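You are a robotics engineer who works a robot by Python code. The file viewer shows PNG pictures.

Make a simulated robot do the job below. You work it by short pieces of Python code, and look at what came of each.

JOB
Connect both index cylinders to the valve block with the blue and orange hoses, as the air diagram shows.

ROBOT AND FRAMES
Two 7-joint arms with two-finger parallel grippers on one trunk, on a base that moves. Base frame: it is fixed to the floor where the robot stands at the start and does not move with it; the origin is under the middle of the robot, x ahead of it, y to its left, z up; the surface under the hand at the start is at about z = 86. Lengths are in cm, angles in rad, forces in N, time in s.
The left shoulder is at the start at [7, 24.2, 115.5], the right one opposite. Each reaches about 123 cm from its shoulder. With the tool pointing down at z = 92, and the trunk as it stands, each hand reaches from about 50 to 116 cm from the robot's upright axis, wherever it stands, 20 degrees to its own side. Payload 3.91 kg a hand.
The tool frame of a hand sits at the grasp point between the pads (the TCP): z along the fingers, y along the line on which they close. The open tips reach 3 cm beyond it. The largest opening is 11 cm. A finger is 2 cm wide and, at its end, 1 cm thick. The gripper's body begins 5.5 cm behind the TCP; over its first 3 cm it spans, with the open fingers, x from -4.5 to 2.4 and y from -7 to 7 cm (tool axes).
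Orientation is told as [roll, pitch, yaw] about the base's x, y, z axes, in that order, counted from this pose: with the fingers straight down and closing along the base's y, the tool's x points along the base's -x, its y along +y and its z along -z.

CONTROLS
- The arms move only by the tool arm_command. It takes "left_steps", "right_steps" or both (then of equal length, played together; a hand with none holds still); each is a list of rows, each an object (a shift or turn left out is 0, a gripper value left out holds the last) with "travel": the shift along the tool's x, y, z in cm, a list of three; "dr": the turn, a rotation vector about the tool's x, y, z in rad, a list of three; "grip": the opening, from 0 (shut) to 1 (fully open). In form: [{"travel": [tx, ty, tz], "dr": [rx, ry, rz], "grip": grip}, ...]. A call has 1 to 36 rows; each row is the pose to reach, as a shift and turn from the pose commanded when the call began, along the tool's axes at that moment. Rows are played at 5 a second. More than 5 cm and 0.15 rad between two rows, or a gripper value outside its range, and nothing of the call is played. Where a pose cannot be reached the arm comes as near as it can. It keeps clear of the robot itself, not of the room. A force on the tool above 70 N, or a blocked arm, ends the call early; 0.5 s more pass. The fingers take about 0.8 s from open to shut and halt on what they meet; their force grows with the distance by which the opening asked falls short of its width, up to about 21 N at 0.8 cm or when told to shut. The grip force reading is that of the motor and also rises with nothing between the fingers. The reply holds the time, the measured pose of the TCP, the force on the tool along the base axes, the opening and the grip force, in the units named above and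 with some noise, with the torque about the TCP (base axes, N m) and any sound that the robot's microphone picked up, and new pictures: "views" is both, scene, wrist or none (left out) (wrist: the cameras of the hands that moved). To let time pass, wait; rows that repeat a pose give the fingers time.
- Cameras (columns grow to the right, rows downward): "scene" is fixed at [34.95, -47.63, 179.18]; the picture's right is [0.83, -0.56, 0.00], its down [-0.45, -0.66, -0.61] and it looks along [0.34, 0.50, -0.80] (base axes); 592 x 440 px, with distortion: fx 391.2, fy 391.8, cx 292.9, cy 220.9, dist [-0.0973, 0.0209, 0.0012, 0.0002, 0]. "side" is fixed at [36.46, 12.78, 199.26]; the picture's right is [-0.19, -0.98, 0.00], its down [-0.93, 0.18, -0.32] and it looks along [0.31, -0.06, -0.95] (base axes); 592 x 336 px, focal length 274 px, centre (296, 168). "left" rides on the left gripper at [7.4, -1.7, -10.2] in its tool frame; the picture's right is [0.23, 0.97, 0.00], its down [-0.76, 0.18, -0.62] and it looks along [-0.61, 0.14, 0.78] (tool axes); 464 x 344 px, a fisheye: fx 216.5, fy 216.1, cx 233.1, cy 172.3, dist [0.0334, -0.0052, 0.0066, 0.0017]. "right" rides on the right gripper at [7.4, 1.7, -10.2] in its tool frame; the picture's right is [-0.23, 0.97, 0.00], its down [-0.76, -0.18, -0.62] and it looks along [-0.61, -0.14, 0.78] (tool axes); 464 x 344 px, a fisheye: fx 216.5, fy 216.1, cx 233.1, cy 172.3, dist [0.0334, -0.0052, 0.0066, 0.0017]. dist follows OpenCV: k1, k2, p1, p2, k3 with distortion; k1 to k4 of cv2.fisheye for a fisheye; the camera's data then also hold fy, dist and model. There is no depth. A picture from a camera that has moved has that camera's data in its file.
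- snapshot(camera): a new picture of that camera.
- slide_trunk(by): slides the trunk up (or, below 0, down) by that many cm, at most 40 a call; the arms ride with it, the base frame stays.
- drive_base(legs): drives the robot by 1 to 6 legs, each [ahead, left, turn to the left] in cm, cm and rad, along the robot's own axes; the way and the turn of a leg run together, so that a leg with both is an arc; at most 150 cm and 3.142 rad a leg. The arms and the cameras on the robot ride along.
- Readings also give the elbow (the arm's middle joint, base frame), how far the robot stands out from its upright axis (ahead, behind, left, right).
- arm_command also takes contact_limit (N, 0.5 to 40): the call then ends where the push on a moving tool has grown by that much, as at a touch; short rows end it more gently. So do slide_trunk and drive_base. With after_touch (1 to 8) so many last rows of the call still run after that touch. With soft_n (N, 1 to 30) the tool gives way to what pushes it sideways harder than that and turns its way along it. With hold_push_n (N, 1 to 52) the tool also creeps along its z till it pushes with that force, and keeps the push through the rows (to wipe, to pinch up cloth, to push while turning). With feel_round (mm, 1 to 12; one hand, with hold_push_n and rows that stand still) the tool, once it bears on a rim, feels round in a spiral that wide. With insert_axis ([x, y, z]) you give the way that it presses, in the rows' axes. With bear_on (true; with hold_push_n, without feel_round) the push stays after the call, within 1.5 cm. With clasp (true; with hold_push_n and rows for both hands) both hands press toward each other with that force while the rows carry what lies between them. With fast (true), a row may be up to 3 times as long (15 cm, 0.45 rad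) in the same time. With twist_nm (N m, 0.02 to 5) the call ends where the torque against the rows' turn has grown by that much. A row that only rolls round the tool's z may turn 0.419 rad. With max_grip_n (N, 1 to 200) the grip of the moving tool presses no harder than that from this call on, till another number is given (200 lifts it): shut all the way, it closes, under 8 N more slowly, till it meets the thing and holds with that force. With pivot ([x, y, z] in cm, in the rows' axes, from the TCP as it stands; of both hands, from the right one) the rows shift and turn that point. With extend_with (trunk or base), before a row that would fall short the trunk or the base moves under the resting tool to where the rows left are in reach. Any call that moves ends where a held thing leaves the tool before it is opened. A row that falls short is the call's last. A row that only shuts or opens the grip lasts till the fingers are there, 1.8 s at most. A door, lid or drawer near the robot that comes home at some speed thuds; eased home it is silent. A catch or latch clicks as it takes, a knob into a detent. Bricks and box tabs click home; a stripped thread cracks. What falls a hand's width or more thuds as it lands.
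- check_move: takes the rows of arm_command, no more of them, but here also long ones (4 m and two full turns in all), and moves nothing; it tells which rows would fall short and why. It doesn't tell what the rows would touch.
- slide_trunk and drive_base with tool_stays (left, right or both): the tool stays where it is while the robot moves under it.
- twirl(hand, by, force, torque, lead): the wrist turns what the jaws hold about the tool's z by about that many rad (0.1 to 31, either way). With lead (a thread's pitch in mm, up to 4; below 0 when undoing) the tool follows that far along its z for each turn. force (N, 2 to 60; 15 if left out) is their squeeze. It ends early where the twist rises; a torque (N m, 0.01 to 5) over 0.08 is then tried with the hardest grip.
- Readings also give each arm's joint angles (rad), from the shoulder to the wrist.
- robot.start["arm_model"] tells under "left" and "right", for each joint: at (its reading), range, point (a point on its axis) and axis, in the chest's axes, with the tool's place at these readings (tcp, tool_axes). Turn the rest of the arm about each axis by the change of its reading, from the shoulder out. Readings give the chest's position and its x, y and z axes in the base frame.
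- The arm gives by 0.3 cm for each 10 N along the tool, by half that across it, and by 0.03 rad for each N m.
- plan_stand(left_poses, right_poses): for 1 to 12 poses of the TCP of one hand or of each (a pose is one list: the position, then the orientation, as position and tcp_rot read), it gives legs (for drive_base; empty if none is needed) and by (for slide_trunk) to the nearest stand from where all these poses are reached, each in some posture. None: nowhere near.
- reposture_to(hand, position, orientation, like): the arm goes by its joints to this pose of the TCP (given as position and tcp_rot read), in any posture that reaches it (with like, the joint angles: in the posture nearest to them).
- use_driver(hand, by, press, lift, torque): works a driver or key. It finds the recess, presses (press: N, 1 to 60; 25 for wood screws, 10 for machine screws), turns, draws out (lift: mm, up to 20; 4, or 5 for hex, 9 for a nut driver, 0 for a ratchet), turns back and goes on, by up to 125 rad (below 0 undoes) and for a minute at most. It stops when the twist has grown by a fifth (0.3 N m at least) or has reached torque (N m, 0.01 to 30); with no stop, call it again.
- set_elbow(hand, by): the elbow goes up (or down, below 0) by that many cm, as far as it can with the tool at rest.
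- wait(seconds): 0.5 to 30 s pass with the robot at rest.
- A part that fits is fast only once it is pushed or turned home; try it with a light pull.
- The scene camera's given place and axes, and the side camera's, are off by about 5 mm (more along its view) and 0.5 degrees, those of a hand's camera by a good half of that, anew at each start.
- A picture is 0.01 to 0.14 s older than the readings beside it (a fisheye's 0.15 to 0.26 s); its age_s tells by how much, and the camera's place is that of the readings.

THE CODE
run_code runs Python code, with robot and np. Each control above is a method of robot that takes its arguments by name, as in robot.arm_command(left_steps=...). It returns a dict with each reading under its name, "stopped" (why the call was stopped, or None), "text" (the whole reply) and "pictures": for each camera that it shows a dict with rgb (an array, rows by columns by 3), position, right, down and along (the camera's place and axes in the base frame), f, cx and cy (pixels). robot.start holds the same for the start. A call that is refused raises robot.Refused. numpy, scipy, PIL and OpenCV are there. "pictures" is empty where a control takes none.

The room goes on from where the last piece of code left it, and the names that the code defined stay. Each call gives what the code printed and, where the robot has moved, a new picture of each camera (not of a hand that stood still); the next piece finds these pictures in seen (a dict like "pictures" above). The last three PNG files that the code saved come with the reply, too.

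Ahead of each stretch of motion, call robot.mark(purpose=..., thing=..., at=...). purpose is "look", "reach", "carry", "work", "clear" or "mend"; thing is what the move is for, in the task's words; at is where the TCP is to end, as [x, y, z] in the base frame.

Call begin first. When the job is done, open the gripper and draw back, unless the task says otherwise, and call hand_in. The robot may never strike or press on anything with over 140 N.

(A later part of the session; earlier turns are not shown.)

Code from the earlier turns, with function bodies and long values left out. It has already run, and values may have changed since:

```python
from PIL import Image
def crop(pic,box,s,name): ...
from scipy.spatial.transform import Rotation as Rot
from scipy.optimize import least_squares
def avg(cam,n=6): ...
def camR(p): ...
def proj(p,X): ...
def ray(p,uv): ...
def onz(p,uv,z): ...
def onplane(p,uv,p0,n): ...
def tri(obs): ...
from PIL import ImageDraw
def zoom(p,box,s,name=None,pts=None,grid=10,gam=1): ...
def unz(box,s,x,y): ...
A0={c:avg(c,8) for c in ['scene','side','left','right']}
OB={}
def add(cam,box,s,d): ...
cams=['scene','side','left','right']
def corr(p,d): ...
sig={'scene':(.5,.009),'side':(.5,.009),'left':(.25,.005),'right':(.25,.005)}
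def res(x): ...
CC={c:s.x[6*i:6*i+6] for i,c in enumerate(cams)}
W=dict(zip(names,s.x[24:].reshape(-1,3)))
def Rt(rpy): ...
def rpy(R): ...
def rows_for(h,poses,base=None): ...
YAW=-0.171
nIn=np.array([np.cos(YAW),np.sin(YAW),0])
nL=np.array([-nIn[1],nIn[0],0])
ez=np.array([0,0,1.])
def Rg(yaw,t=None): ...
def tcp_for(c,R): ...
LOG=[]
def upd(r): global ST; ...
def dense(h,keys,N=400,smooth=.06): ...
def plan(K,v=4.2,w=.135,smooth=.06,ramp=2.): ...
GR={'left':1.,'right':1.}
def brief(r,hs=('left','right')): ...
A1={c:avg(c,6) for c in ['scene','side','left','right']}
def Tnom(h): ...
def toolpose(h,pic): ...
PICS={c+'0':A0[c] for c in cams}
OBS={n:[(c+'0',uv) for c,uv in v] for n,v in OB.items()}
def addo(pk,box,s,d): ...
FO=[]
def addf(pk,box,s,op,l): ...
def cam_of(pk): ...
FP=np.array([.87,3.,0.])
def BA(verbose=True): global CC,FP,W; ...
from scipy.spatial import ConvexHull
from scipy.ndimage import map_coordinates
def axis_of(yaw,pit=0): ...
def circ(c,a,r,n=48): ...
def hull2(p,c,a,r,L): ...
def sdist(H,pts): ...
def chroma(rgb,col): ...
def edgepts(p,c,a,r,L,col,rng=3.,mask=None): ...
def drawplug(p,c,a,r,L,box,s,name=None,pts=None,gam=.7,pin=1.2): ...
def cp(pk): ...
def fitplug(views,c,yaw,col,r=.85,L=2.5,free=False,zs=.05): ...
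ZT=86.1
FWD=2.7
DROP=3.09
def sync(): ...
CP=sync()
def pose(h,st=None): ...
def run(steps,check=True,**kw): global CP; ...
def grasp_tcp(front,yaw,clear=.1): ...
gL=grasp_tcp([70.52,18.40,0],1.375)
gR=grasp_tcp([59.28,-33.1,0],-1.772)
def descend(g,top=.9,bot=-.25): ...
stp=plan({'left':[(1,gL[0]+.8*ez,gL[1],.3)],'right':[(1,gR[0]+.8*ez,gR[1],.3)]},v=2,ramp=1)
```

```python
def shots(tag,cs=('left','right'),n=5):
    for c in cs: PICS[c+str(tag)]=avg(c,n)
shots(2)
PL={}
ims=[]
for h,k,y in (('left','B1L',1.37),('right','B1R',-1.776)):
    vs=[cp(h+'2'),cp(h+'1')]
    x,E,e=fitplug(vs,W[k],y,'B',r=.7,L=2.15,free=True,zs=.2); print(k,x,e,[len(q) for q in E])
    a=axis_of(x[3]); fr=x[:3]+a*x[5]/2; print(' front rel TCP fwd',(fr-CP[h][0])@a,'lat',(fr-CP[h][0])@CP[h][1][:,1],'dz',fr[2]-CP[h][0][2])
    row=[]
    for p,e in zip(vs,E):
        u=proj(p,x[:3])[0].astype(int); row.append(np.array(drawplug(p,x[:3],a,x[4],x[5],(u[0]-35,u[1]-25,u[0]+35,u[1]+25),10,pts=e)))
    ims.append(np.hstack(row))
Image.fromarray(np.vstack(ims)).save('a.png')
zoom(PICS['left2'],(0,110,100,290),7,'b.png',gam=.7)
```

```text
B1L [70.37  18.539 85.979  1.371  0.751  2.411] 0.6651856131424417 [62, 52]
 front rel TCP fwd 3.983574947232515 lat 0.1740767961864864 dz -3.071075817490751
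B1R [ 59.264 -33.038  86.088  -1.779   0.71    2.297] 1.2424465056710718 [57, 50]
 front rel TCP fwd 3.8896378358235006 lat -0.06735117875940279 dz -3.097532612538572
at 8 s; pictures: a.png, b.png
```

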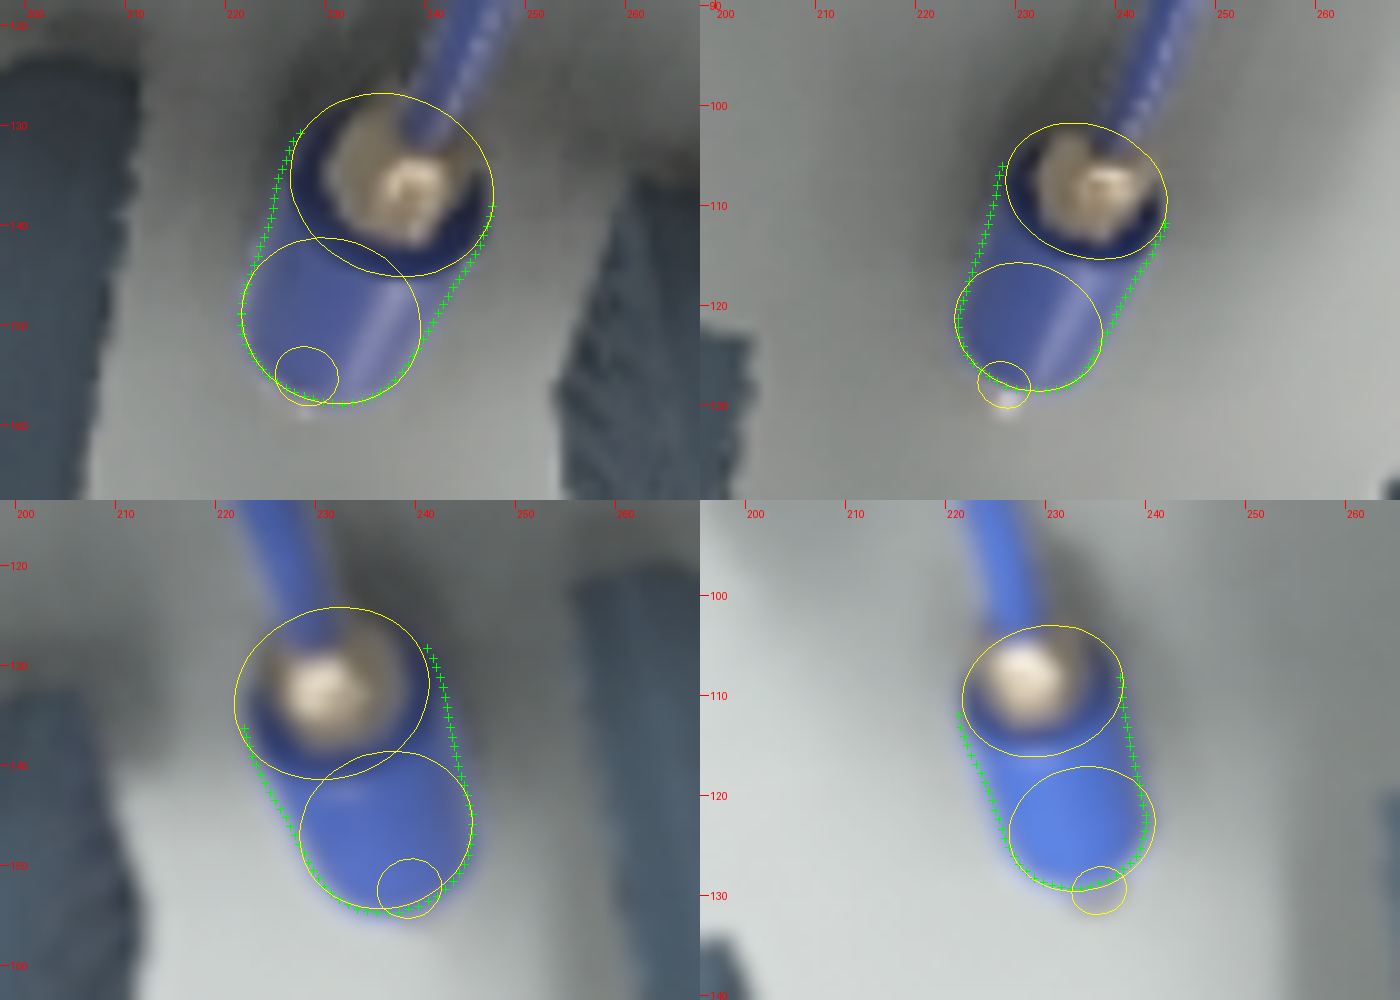

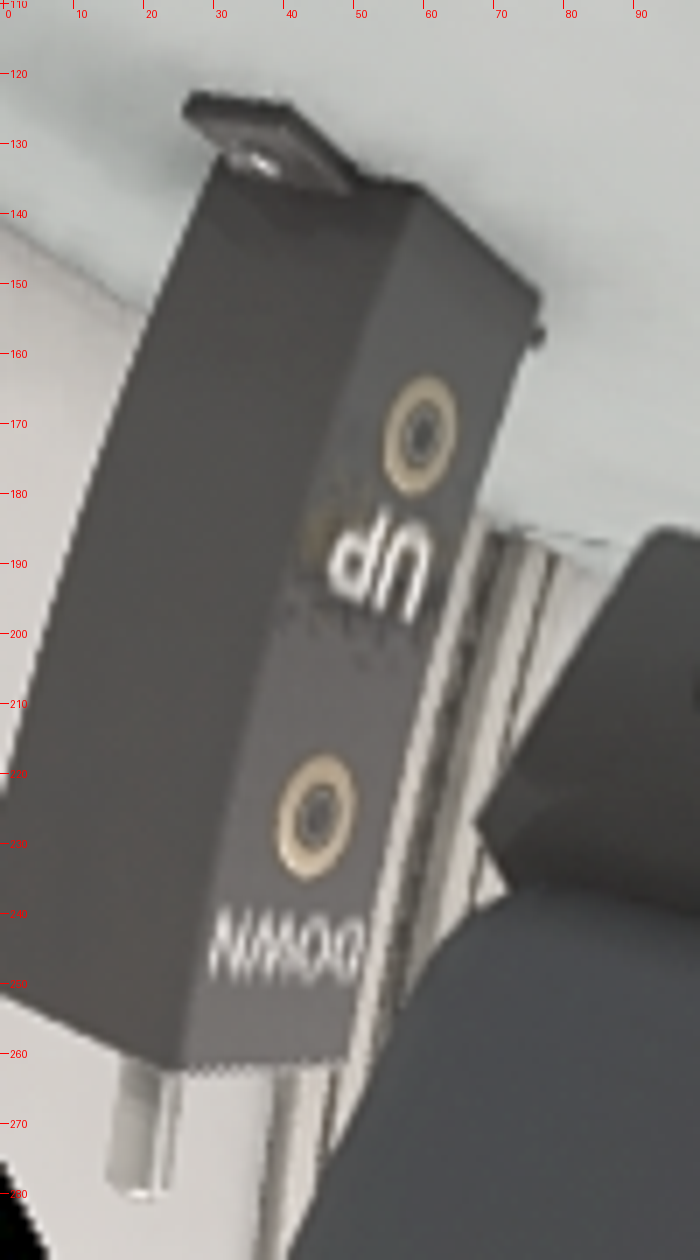

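```python
for n,uv in dict(LU=(420,436),LD=(317,817),Lsr=(256,162),Lpin=(134,1193)).items():
    print(n,proj(cp('left2'),W[n])[0]-unz((0,110),7,*uv))
addo('left2',(0,110),7,dict(LU=(420,436),LD=(317,817),Lsr=(256,162),Lpin=(134,1193)))
for h,k,y in (('left','B1L',1.37),('right','B1R',-1.776)):
    for vs in (['%s2'%h,'scene0','left0','side0'],['%s1'%h,'scene0','left0','side0'],['%s2'%h,'%s1'%h,'scene0','left0','side0']):
        x,E,e=fitplug([cp(v) for v in vs],W[k],y,'B',r=.7,L=2.15,free=True,zs=.5); a=axis_of(x[3]); fr=x[:3]+a*x[5]/2
        print(k,vs,x,round(e,2),'fwd',round((fr-CP[h][0])@a,2),'dz',round(fr[2]-CP[h][0][2],2))
ims=[]
for h in ('left','right'):
    p,R=CP[h]; pts=[p+R@np.array([x,y,3.04]) for x in(-.96,.96) for y in (-1.73,1.73)]
    ims.append(np.array(zoom(PICS[h+'2'],(175,100,300,170),10,None,pts=proj(cp(h+'2'),pts),gam=.6)))
Image.fromarray(np.vstack(ims)).save('a.png')
shots(2,('scene','side'))
zoom(PICS['scene2'],(290,300,380,400),10,'b.png',gam=.8)
print(LOG[-1]['text'])
```

```text
LU [-0.564  2.126]
LD [-0.597  2.165]
Lsr [-0.977  1.787]
Lpin [0.907 0.844]
B1L ['left2', 'scene0', 'left0', 'side0'] [70.291 17.203 86.671  1.372  0.687  2.2  ] 0.44 fwd 2.55 dz -2.38
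B1L ['left1', 'scene0', 'left0', 'side0'] [70.297 17.268 86.887  1.369  0.675  2.242] 0.52 fwd 2.64 dz -2.16
B1L ['left2', 'left1', 'scene0', 'left0', 'side0'] [70.292 17.304 86.648  1.379  0.692  2.269] 1.05 fwd 2.69 dz -2.4
B1R ['right2', 'scene0', 'left0', 'side0'] [ 59.644 -32.026  86.684  -1.793   0.671   2.24 ] 0.45 fwd 2.79 dz -2.5
B1R ['right1', 'scene0', 'left0', 'side0'] [ 59.528 -31.891  86.825  -1.779   0.641   2.301] 0.73 fwd 2.71 dz -2.36
B1R ['right2', 'right1', 'scene0', 'left0', 'side0'] [ 59.583 -32.075  86.663  -1.801   0.667   2.271] 1.34 fwd 2.87 dz -2.52
time: 8.2
left_position: [70.04, 15.79, 89.01]
left_tcp_rot: [0.002, -0.559, 1.37]
left_force: [-1.0, 2.3, 1.2]
left_ft_torque: [0.02, 0.0, 0.04]
left_opening: 3.27
left_grasp_force: 0.1
left_joint angles: [1.747, 0.586, -1.974, 1.977, 1.363, -1.751, 2.751]
left_elbow: [53.49, 51.02, 122.24]
right_position: [60.02, -30.46, 89.14]
right_tcp_rot: [0.001, -0.556, -1.776]
right_force: [-0.6, 0.2, 0.5]
right_ft_torque: [0.01, 0.0, 0.01]
right_opening: 3.3
right_grasp_force: 0.1
right_joint angles: [1.817, 0.888, -2.068, 2.176, -1.682, 1.785, -0.101]
right_elbow: [42.88, -64.2, 122.52]
left joints allow a turn about the tool's z of: [5.76, -0.349]
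right joints allow a turn about the tool's z of: [3.142, -2.793]
trunk travel left (down, up): [-60.0, 34.0]
robot x, y, heading: [0.07, 0.27, 0.001]
stands out: [75.3, 27.0, 60.2, 73.5]
chest position: [1.12, -0.18, 115.41]
chest axes: [[1.0, 0.0, -0.0095], [0.0, 1.0, 0.0011], [0.0095, -0.0011, 1.0]]
stopped in row 9 (left hand): the force on the tool changed by as much as was asked; the commanded pose now lies on the row's line, as far along as the tool got
at 8 s; pictures: a.png, b.png
```

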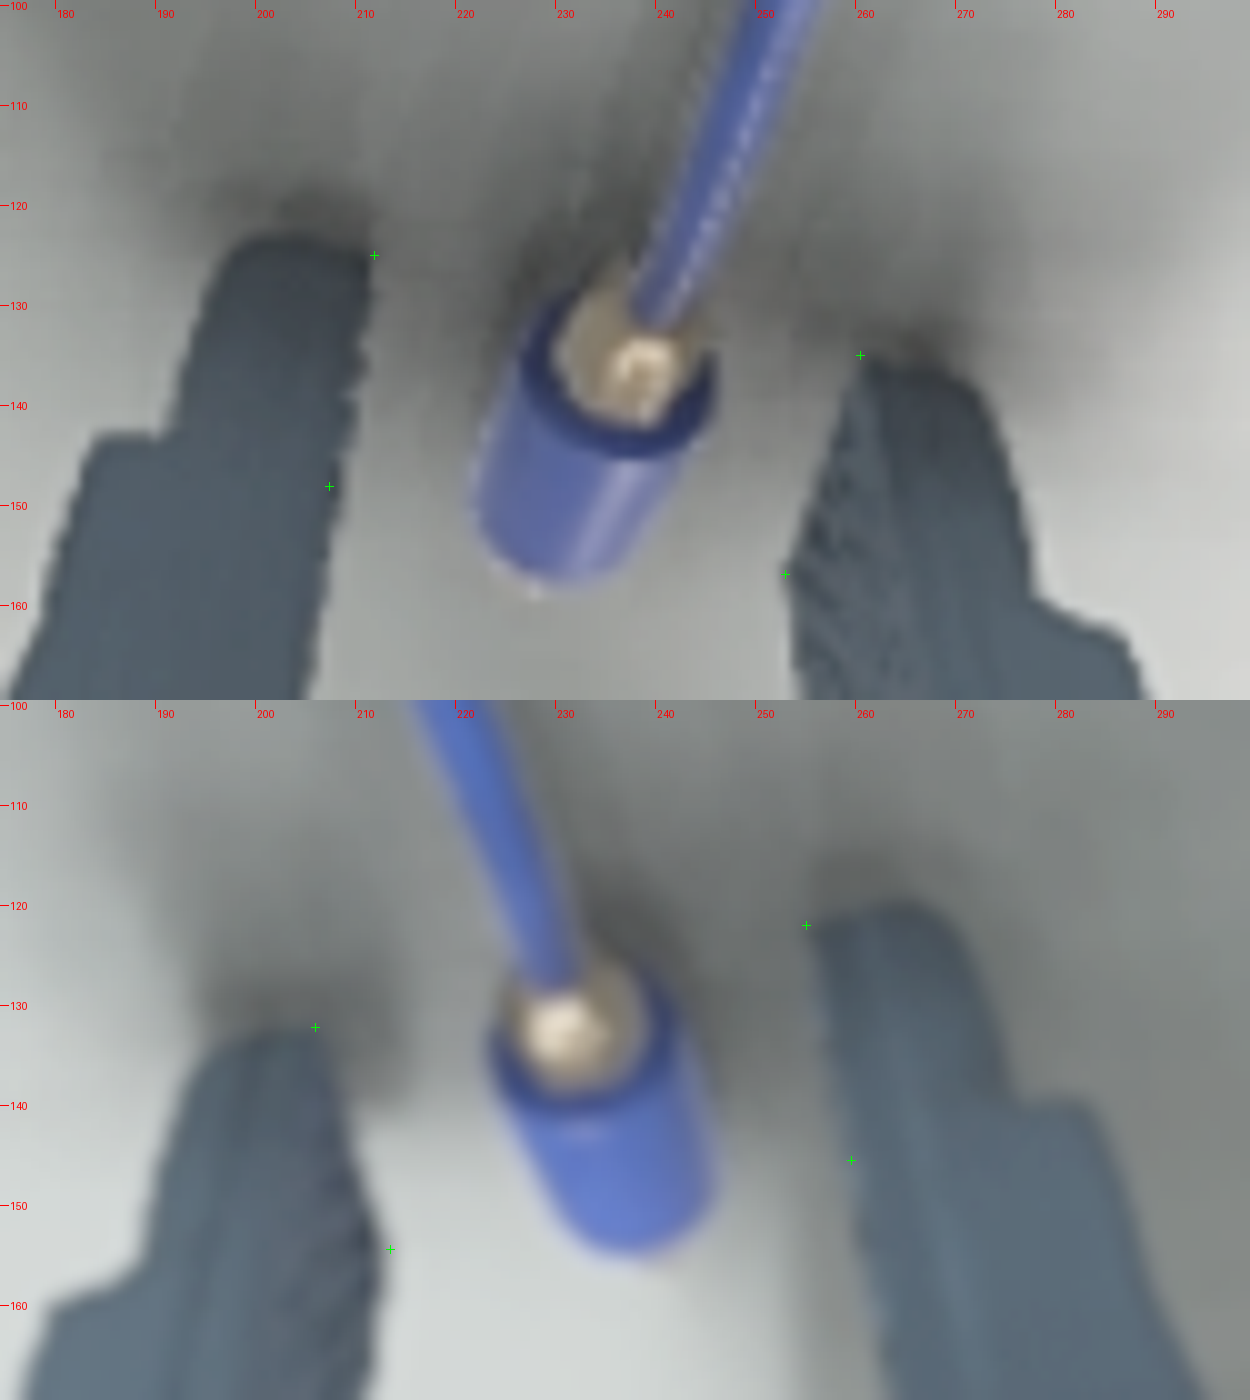

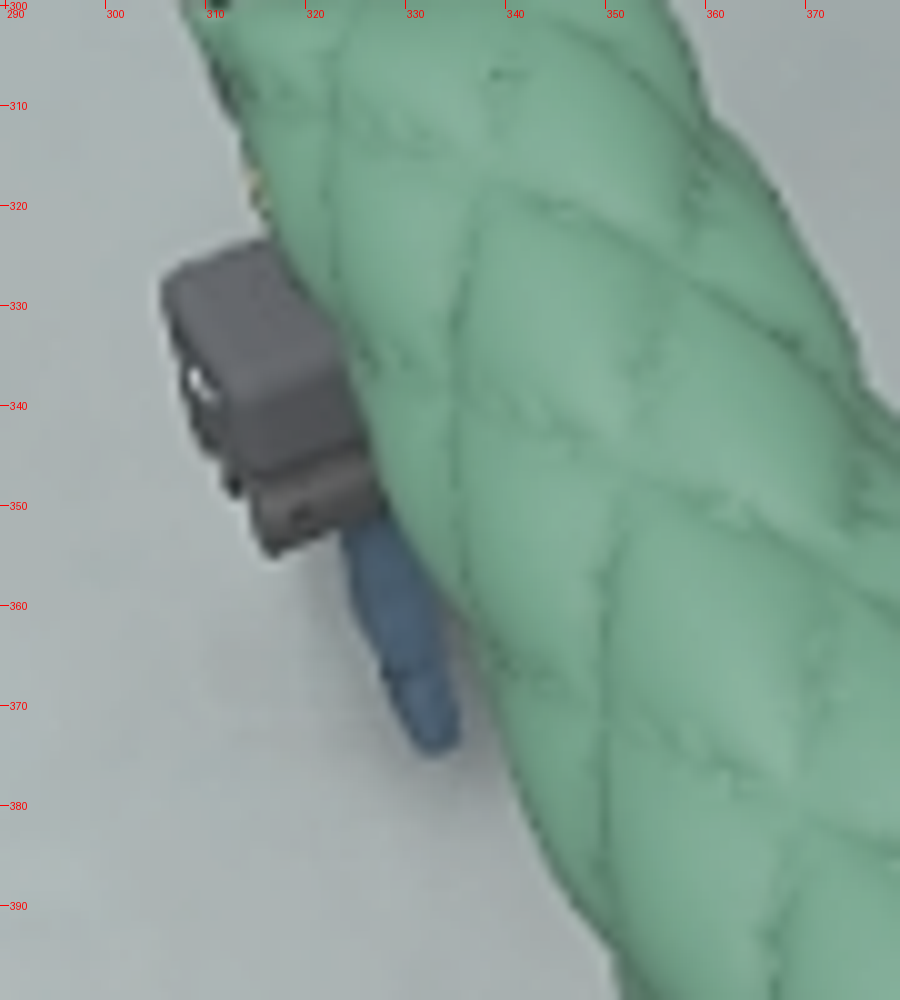

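```python
robot.mark(purpose='reach',thing='both plugs of the first blue hose',at=[float(x) for x in CP['left'][0]])
stp={'left_steps':rows_for('left',[(CP['left'][0]+.04*ez,CP['left'][1],0)]*4),'right_steps':rows_for('right',[(CP['right'][0]-.06*ez,CP['right'][1],0)]*4)}
r=run(stp,check=False)
shots(3)
ims=[]
for h in ('left','right'):
    ims.append(np.array(zoom(PICS[h+'3'],(175,100,300,170),10,None,gam=.6)))
Image.fromarray(np.vstack(ims)).save('a.png')
```

```text
t 9.3 stopped None
left [70.04, 15.82, 89.14] [-0.007, -0.556, 1.373] F [0.0, -0.4, -0.7] open 1.25 21.0 q [1.749, 0.59, -1.972, 1.981, 1.36, -1.747, 2.752]
right [59.98, -30.47, 89.12] [0.001, -0.556, -1.776] F [1.6, 0.2, 1.0] open 1.25 21.4 q [1.817, 0.888, -2.068, 2.178, -1.682, 1.784, -0.101]
   left cam pose [70.158 15.783 89.115] [-0.007 -0.558  1.373] minus aim [0.16  0.002 0.025]
   right cam pose [ 59.846 -30.385  89.17 ] [-0.002 -0.557 -1.776] minus aim [-0.042 -0.017  0.044]
at 9 s; pictures: scene, right, left, side, a.png
```

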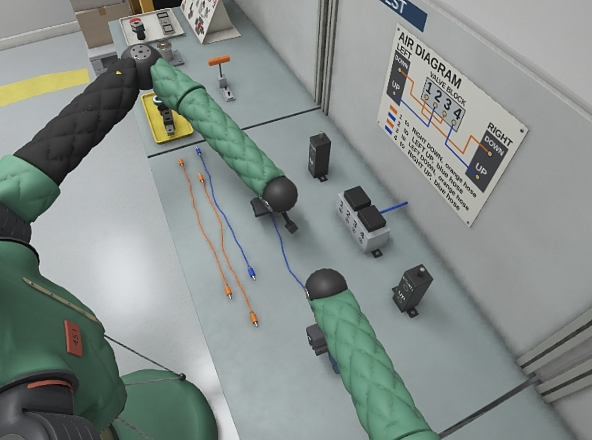

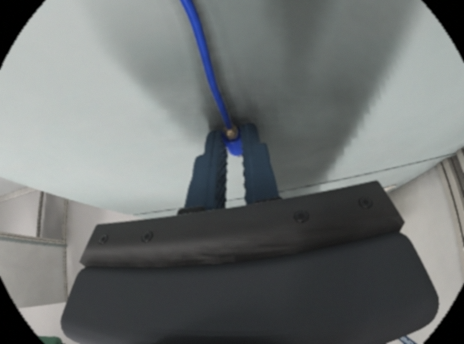

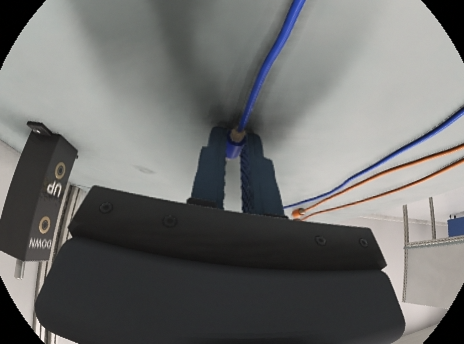

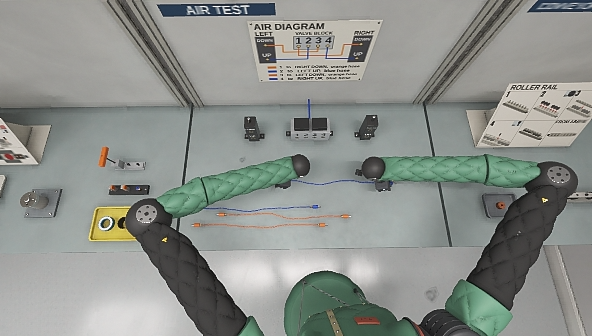

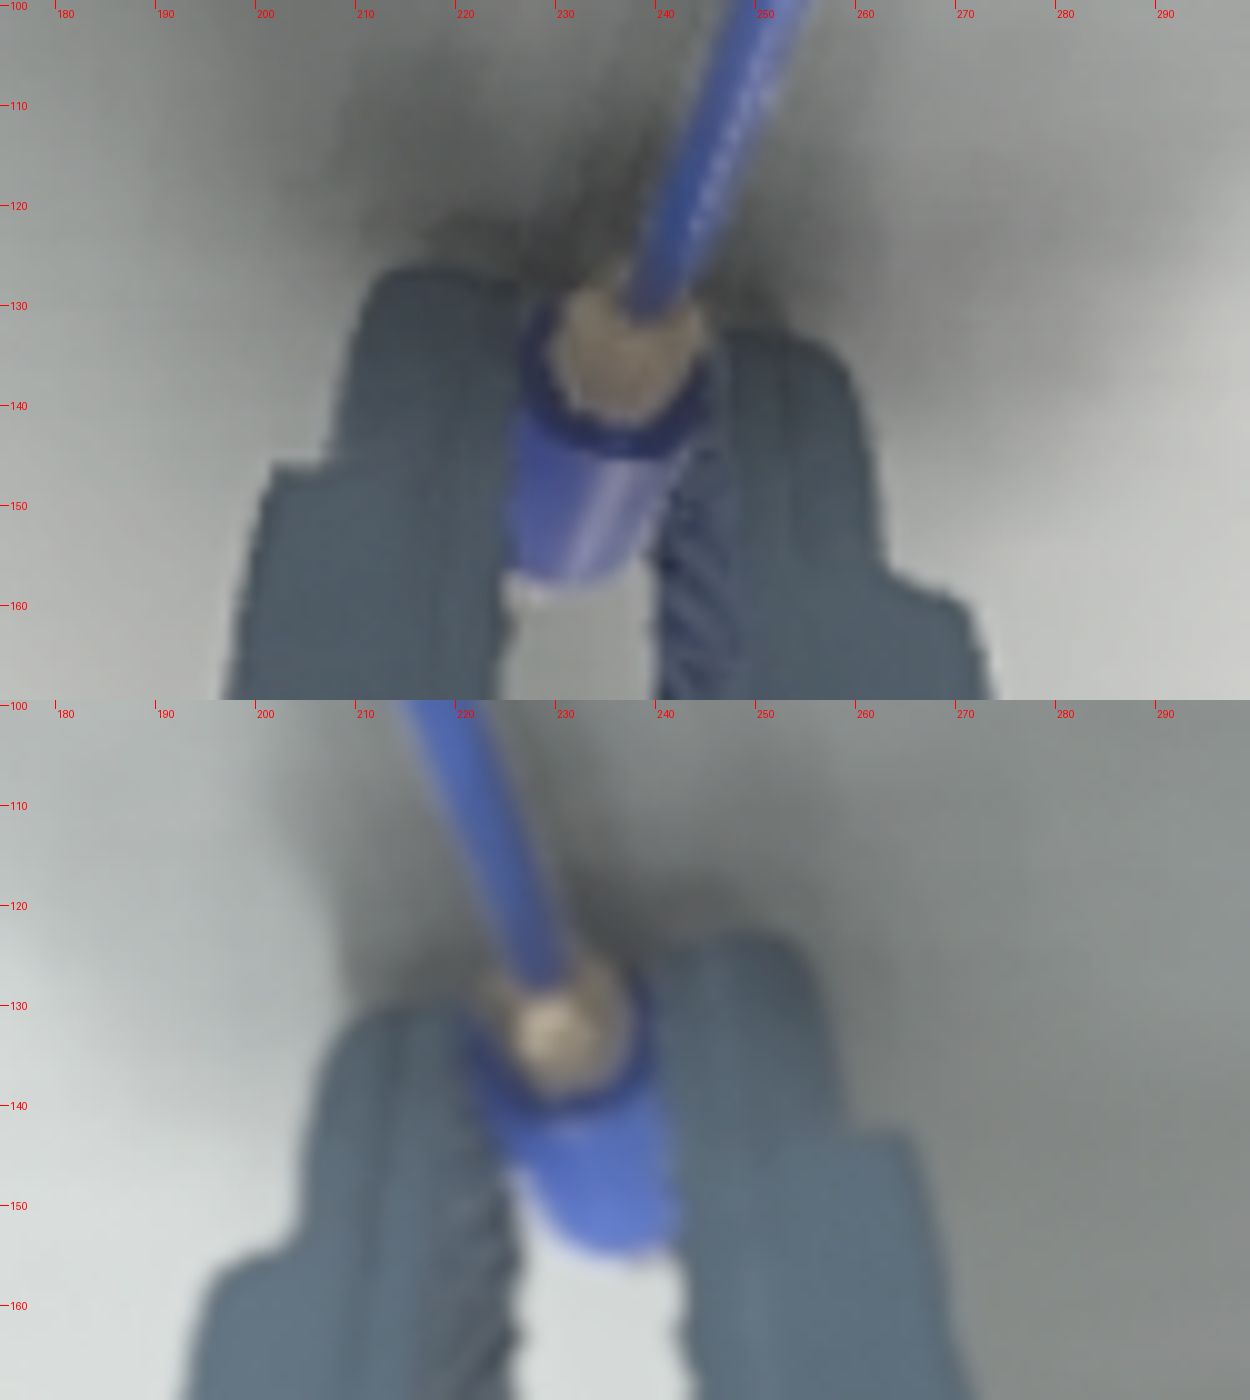

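```python
ZT=86.0; RS=.69; LS=2.22
Ri=Rg(YAW)
HOLD={}
def sethold(h,fwd,dz,pit=0.):
    R=Rg(0); HOLD[h]=(R.T@np.array([fwd,0,dz]),R.T@axis_of(0,pit))
sethold('left',2.62,-2.42); sethold('right',2.75,-2.46)
def tcp_at(h,front,R=None):
    R=Ri if R is None else R
    return np.array(front)-R@HOLD[h][0]
def slerp(Ra,Rb,u): return Ra@Rot.from_rotvec(u*Rot.from_matrix(Ra.T@Rb).as_rotvec()).as_matrix()
def carry_keys(h,goal,lift=5.):
    p0,Ra=CP[h]; ks=[]
    for u in (.08,.2,.35,.5,.65,.8,1.):
        s=max(0,(u-.06)/.94); yaw0=rpy(Ra)[2]
        p=p0+(goal-p0)*s; zt=max(goal[2],p0[2]+lift)
        p[2]=np.interp(u,[0,.08,.2,.35,.8,1],[p0[2],p0[2]+2.2,p0[2]+.8*lift,zt,zt,goal[2]])
        ks.append((u,p,Rg(yaw0+(YAW-yaw0)*s),None))
    return ks
gl=tcp_at('left',W['V4']-6*nIn+3*nL+2.5*ez); gr=tcp_at('right',W['RU']-6*nIn-3*nL+2.5*ez)
stp=plan({'left':carry_keys('left',gl),'right':carry_keys('right',gr)},v=3.5,w=.12,smooth=.04)
print(len(stp['left_steps']),gl,gr)
robot.mark(purpose='carry',thing='blue hose to valve port 4 and RIGHT UP',at=[float(x) for x in gl])
r=run(stp)
shots(4)
zoom(PICS['left4'],(130,70,350,220),6,'a.png',pts=proj(cp('left4'),[W[k] for k in ('V1','V2','V3','V4')]),gam=.7)
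zoom(PICS['right4'],(130,70,350,220),6,'b.png',pts=proj(cp('right4'),[W[k] for k in ('RU','RD','Rsl','Rsr')]),gam=.7)
```

```text
16 [76.47  -3.94  94.366] [ 71.983 -28.753  94.372]
t 13.0 stopped None
left [76.5, -4.04, 94.45] [0.004, -0.555, -0.173] F [0.6, -0.3, -0.5] open 1.25 20.8 q [1.81, 0.45, -1.929, 1.957, 1.087, -1.157, 1.496]
right [72.18, -28.66, 94.3] [-0.003, -0.558, -0.168] F [-0.5, -0.1, -0.3] open 1.25 21.1 q [1.946, 1.009, -2.112, 2.19, -2.129, 1.18, -1.646]
   left cam pose [76.47  -3.933 94.466] [ 0.006 -0.557 -0.172] minus aim [-0.001  0.006  0.099]
   right cam pose [ 72.117 -28.594  94.249] [-0.004 -0.559 -0.167] minus aim [ 0.133  0.159 -0.123]
at 13 s; pictures: scene, right, left, side, a.png, b.png
```

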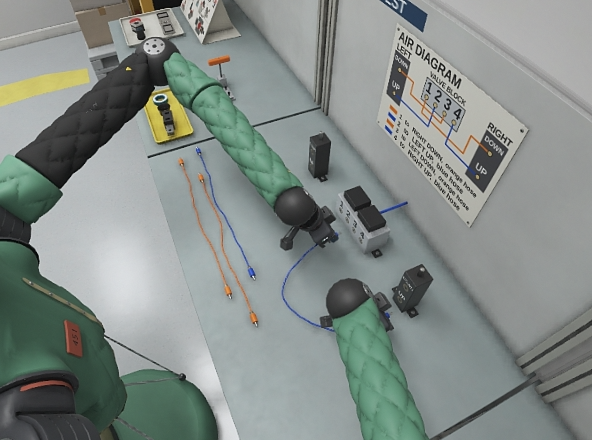

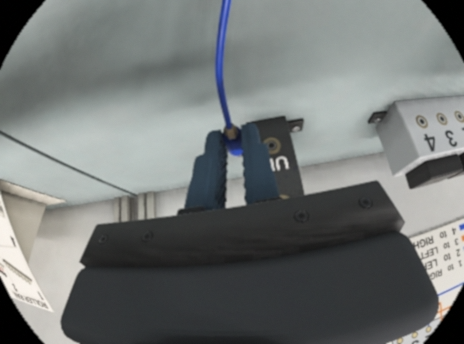

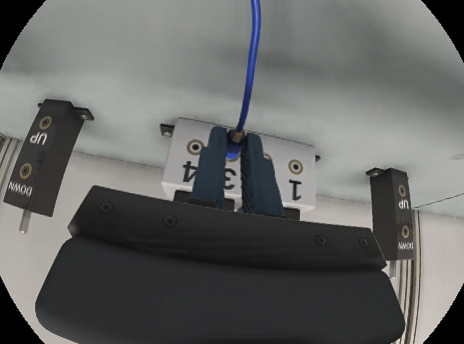

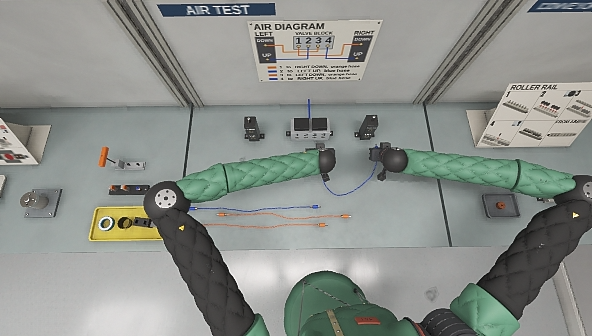

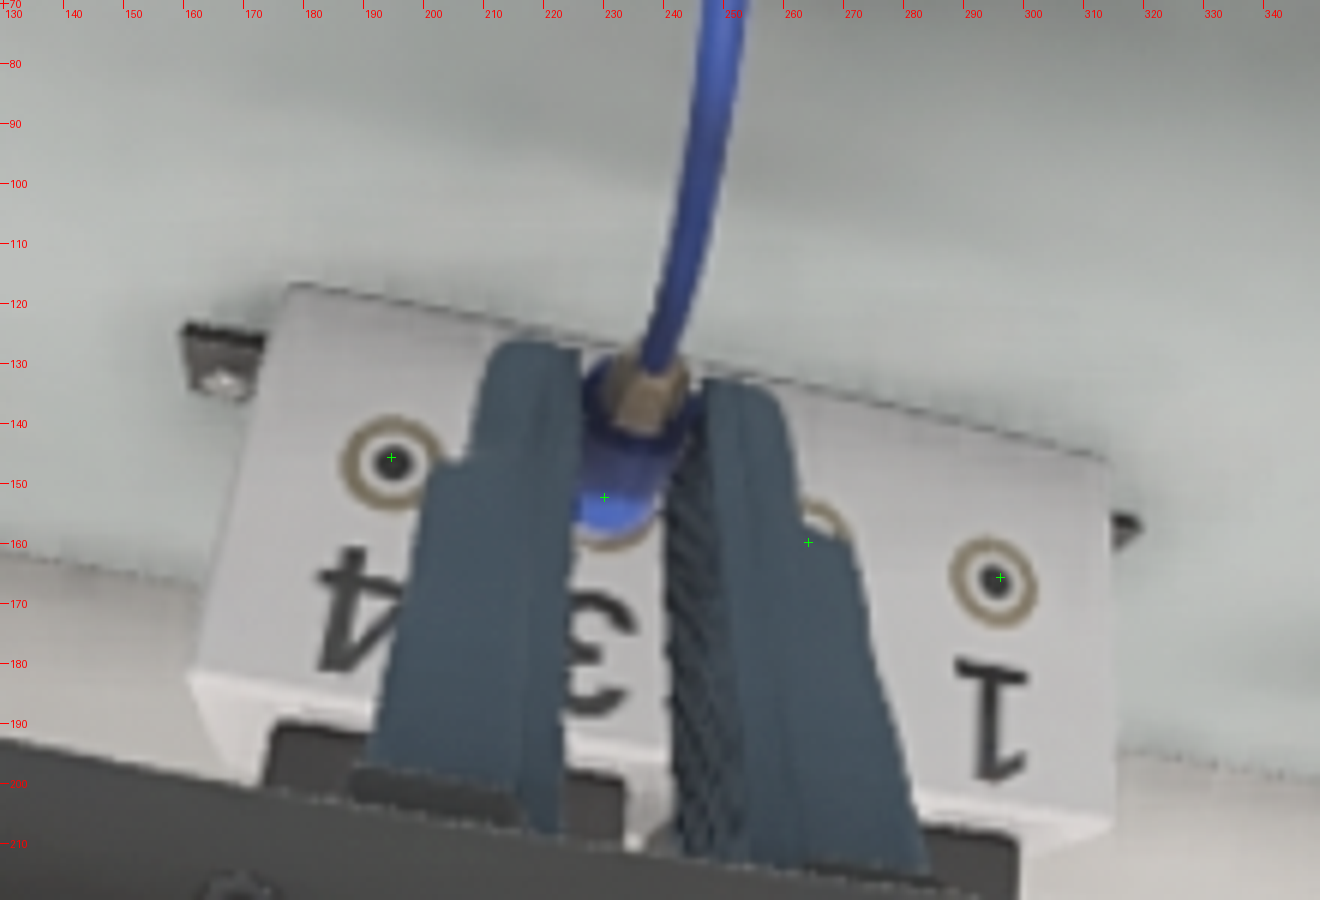

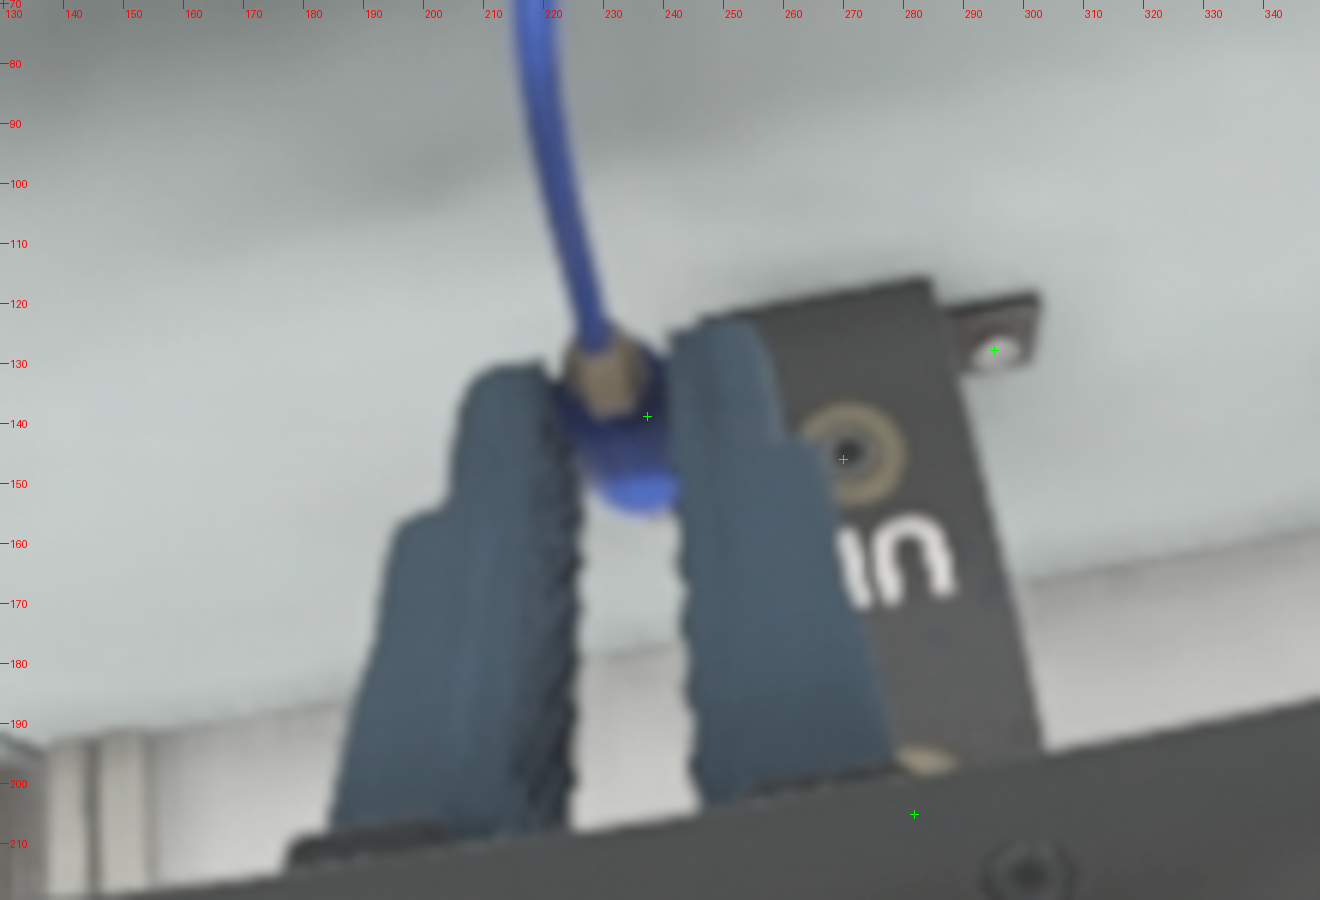

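```python
addo('left4',(130,70),6,dict(V4=(393,463),V1=(994,582)))
addo('right4',(130,70),6,dict(RU=(851,453),Rsl=(995,352)))
a=zoom(PICS['left4'],(0,95,100,240),7,pts=proj(cp('left4'),[W[k] for k in ('RU','RD','Rsl')]),gam=.7)
b=zoom(PICS['left4'],(360,145,440,290),7,pts=proj(cp('left4'),[W[k] for k in ('LU','LD','Lsr')]),gam=.7)
Image.fromarray(np.hstack([np.array(a),np.array(b)])).save('a.png')
zoom(PICS['right4'],(360,90,464,170),10,'b.png',pts=proj(cp('right4'),[W[k] for k in ('V2','V3','V4','Vsr')]),gam=.8)
```

```text
at 13 s; pictures: a.png, b.png
```

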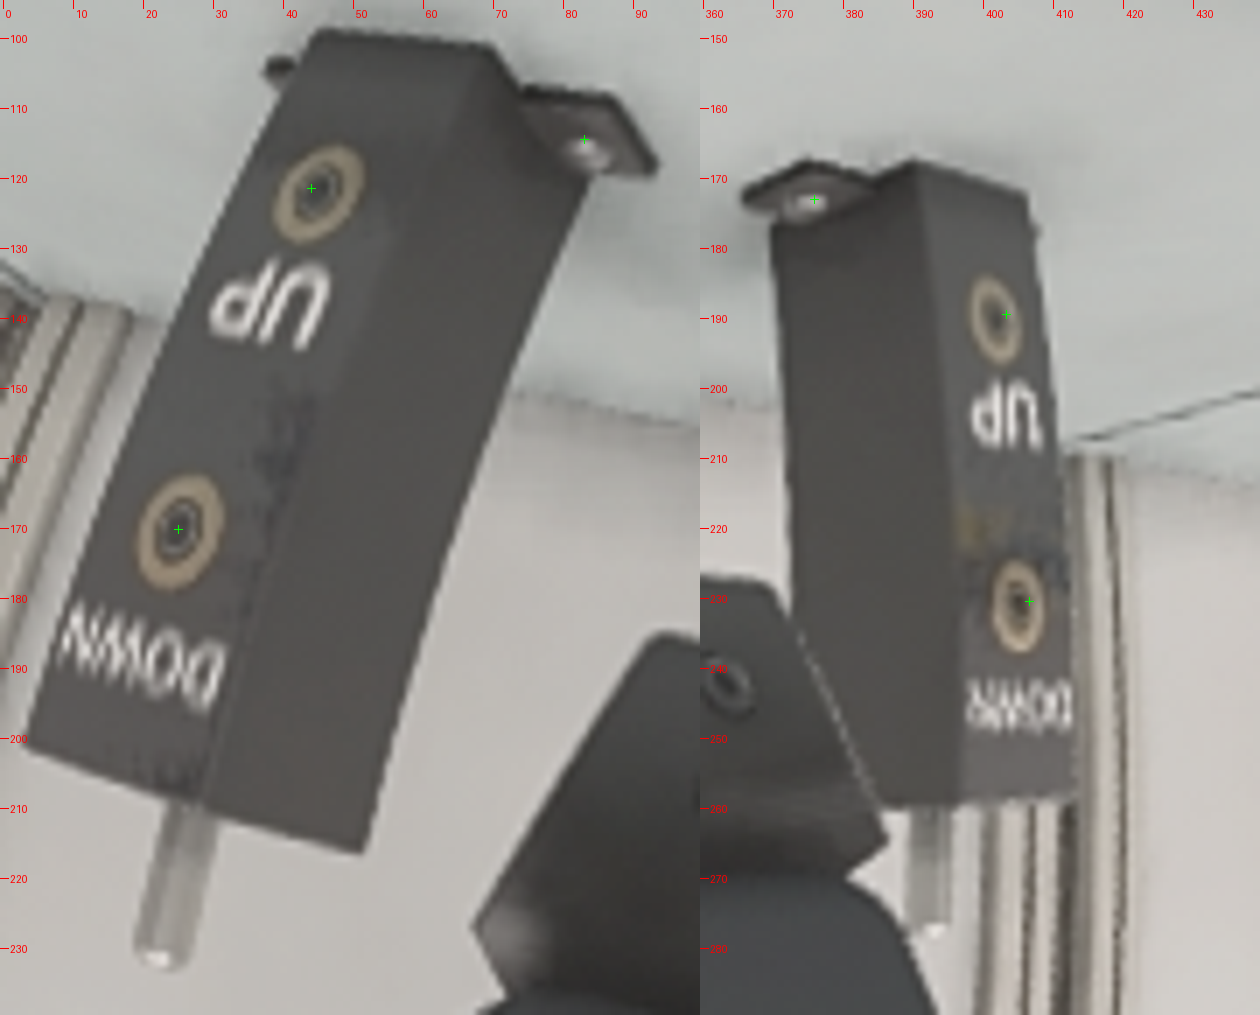

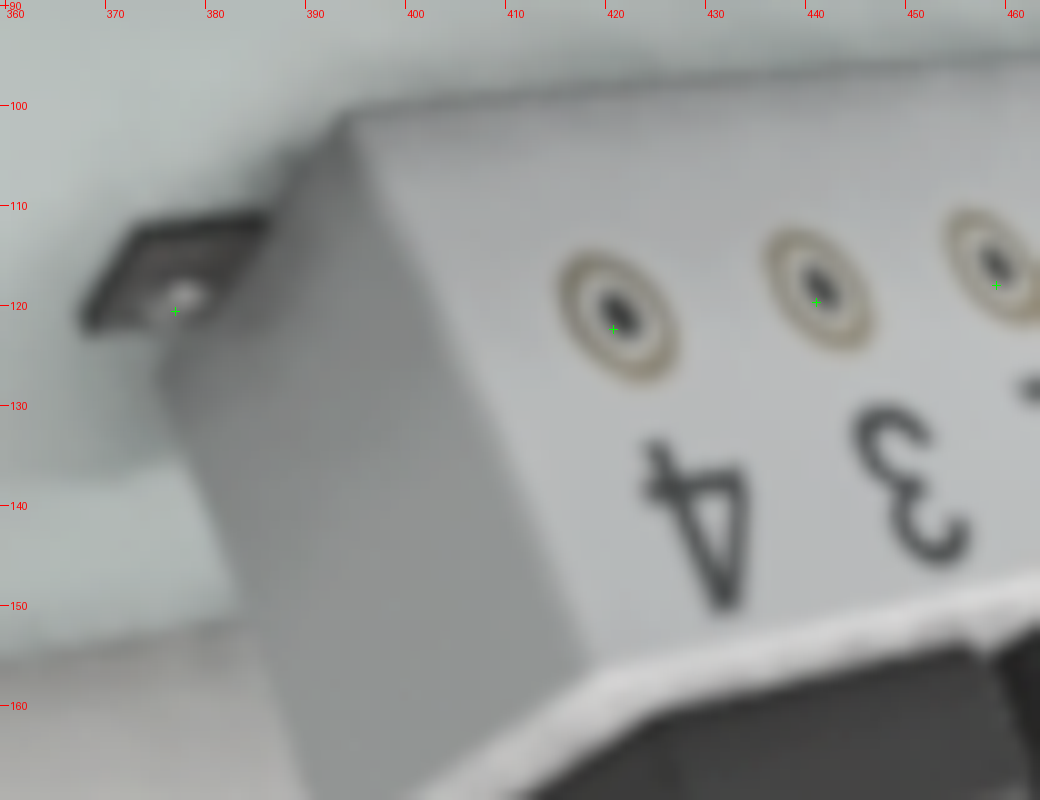

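```python
addo('left4',(0,95),7,dict(RU=(318,193),RD=(180,532),Rsl=(586,153),Rpin=(160,952)))
addo('left4',(360,145),7,dict(LU=(996-700,320),LD=(1018-700,606),Lsr=(806-700,203),Lpin=(930-700,926)))
addo('right4',(360,90),10,dict(V4=(618,316),V3=(819,289),V2=(996,267),Vsr=(183,298),Vtr=(594,678)))
for k in ('B1L','B1R'): OBS[k]=[o for o in OBS[k] if o[0][-1]=='0']
addf('left4',(130,70),6,1.25,[(1,-1,581,350),(1,1,703,379)]); addf('right4',(130,70),6,1.25,[(1,-1,543,361),(1,1,668,331)])
addf('left2',(175,100),10,3.3,[(1,1,860,355),(-1,1,785,570)]); addf('right2',(175,100),10,3.3,[(1,1,805,222),(-1,-1,382,540),(1,-1,318,330)])
DP={}
def shifted(p,d):
    q=dict(p); q['position']=p['position']+d[:3]; R2=camR(p)@Rot.from_rotvec(d[3:]).as_matrix().T; q['right'],q['down'],q['along']=R2; return q
def cp(pk): return corr(shifted(PICS[pk],DP.get(pk,np.zeros(6))),CC[cam_of(pk)])
def BA(verbose=True):
    global CC,W,FP,DP
    names=[n for n in OBS if len(OBS[n])>1]; ix={n:i for i,n in enumerate(names)}
    X0=np.array([W[n] if n in W else tri([(PICS[c],uv) for c,uv in OBS[n]])[0] for n in names])
    TP={pk:toolpose(cam_of(pk),PICS[pk]) for pk in set(f[0] for f in FO)}
    byp={}
    for i,n in enumerate(names):
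        for pk,uv in OBS[n]: byp.setdefault(pk,[]).append((i,uv))
    hp=[pk for pk in byp if cam_of(pk) in('left','right')]; m=27+6*len(hp)
    def res(x,show=False):
        cc={c:x[6*i:6*i+6] for i,c in enumerate(cams)}; dp=dict(zip(hp,x[27:m].reshape(-1,6))); fp=x[24:27]; X=x[m:].reshape(-1,3); r=[]
        for pk,l in byp.items():
            C=corr(shifted(PICS[pk],dp[pk]) if pk in dp else PICS[pk],cc[cam_of(pk)])
            idx=[i for i,_ in l]; e=proj(C,X[idx])-np.array([uv for _,uv in l]); d=np.linalg.norm(X[idx]-C['position'],axis=1)
            sg=np.array([.01 if names[i] in ('V1','V2','V3','V4','LU','LD','RU','RD') else .08 for i in idx])
            r+=list((e/np.hypot(.3,sg*216/d)[:,None]).ravel())
            if show:
                for i,ei in zip(idx,e):
                    if np.abs(ei).max()>1: print('  big',pk,names[i],ei)
        Cf={pk:corr(PICS[pk],cc[cam_of(pk)]) for pk in TP}
        for pk,sx,y,uv in FO:
            p,R=TP[pk]; e=proj(Cf[pk],p+R@np.array([sx*fp[0],y+np.sign(y)*fp[2],fp[1]]))[0]-uv; r+=list(e/.7)
            if show and np.abs(e).max()>1: print('  finger',pk,sx,y,e)
        for i,c in enumerate(cams): r+=list(x[6*i:6*i+3]/(sig[c][0]*np.array([1,1,2 if i<2 else 1])))+list(x[6*i+3:6*i+6]/sig[c][1])
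        for pk in hp: r+=list(dp[pk][:3]/.08)+list(dp[pk][3:]/.002)
        r+=list((fp-[.95,3,0])/[.1,.05,.1])
        g=lambda n:X[ix[n]]
        r+=list((g('V1')-2*g('V2')+g('V3'))/.02)+list((g('V2')-2*g('V3')+g('V4'))/.02)+[(g('V1')-g('V4'))[2]/.02]
        r+=list((g('LU')-g('LD'))[:2]/.02)+list((g('RU')-g('RD'))[:2]/.02)+[(g('LU')-g('RU'))[2]/.03,(g('LD')-g('RD'))[2]/.03]
        return np.array(r)
    s=least_squares(res,np.r_[np.concatenate([CC[c] for c in cams]),FP,np.concatenate([DP.get(pk,np.zeros(6)) for pk in hp]),X0.ravel()],loss='soft_l1',x_scale='jac')
    res(s.x,verbose); CC={c:s.x[6*i:6*i+6] for i,c in enumerate(cams)}; FP=s.x[24:27]; W.update(zip(names,s.x[m:].reshape(-1,3))); DP=dict(zip(hp,s.x[27:m].reshape(-1,6)))
    print('rms',np.sqrt(np.mean(s.fun**2)),'FP',FP); print(s.x[:24].reshape(4,6))
    for pk in hp: print(pk,DP[pk])
BA()
PORTS=('LU','LD','V1','V2','V3','V4','RU','RD')
for n in PORTS+('B2L','B2R','O1L','O1R','O2L','O2R'): print(n,W[n],round(W[n]@nIn,2),round(W[n]@nL,2))
def truetool(pk): return toolpose(cam_of(pk),shifted(PICS[pk],DP.get(pk,np.zeros(6))))
def showhold(pks,name='a.png',port=None):
    ims=[]
    for pk in pks:
        h=cam_of(pk); p,R=truetool(pk); fr=p+R@HOLD[h][0]; a=R@HOLD[h][1]
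        ims.append(np.array(drawplug(cp(pk),fr-a*LS/2,a,RS,LS,(205,112,265,182),11,gam=.6,pts=proj(cp(pk),[W[k] for k in PORTS]))))
    Image.fromarray(np.hstack(ims)).save(name)
showhold(['left4','right4'])
```

```text
big left0 Rtl [-0.032  1.135]
rms 0.49340560050183896 FP [0.951 3.    0.094]
[[ 0.136  0.258  1.981 -0.01   0.004 -0.005]
 [ 0.202  0.025  0.061 -0.004 -0.    -0.001]
 [-0.026 -0.107 -0.332  0.     0.    -0.   ]
 [-0.063  0.045 -0.152 -0.002  0.003 -0.   ]]
right0 [-0.04   0.03  -0.02   0.     0.     0.002]
left1 [ 0.008 -0.037 -0.089 -0.     0.001 -0.001]
left2 [ 0.035  0.     0.048  0.    -0.    -0.   ]
left4 [-0.068  0.018 -0.017 -0.001  0.001  0.002]
left0 [ 0.01   0.051  0.004  0.001 -0.    -0.001]
right4 [ 0.042 -0.059  0.086 -0.    -0.001 -0.001]
LU [89.726 21.927 89.493] 84.69 36.88
LD [89.725 21.924 95.786] 84.69 36.87
V1 [86.466  2.937 89.485] 84.71 17.61
V2 [85.821 -0.816 89.485] 84.71 13.8
V3 [85.176 -4.567 89.482] 84.71 9.99
V4 [84.531 -8.317 89.479] 84.71 6.19
RU [ 81.237 -27.242  89.487] 84.69 -13.02
RD [ 81.243 -27.241  95.787] 84.69 -13.02
B2L [64.051 51.272 86.974] 54.39 61.42
B2R [55.47   1.138 86.871] 54.47 10.56
O1L [59.35  39.461 87.149] 51.77 48.98
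O1R [ 49.39  -10.197  87.005] 50.4 -1.64
O2L [56.992 49.695 87.038] 47.7 58.67
O2R [47.766 -0.072 86.888] 47.08 8.06
at 13 s; pictures: a.png
```

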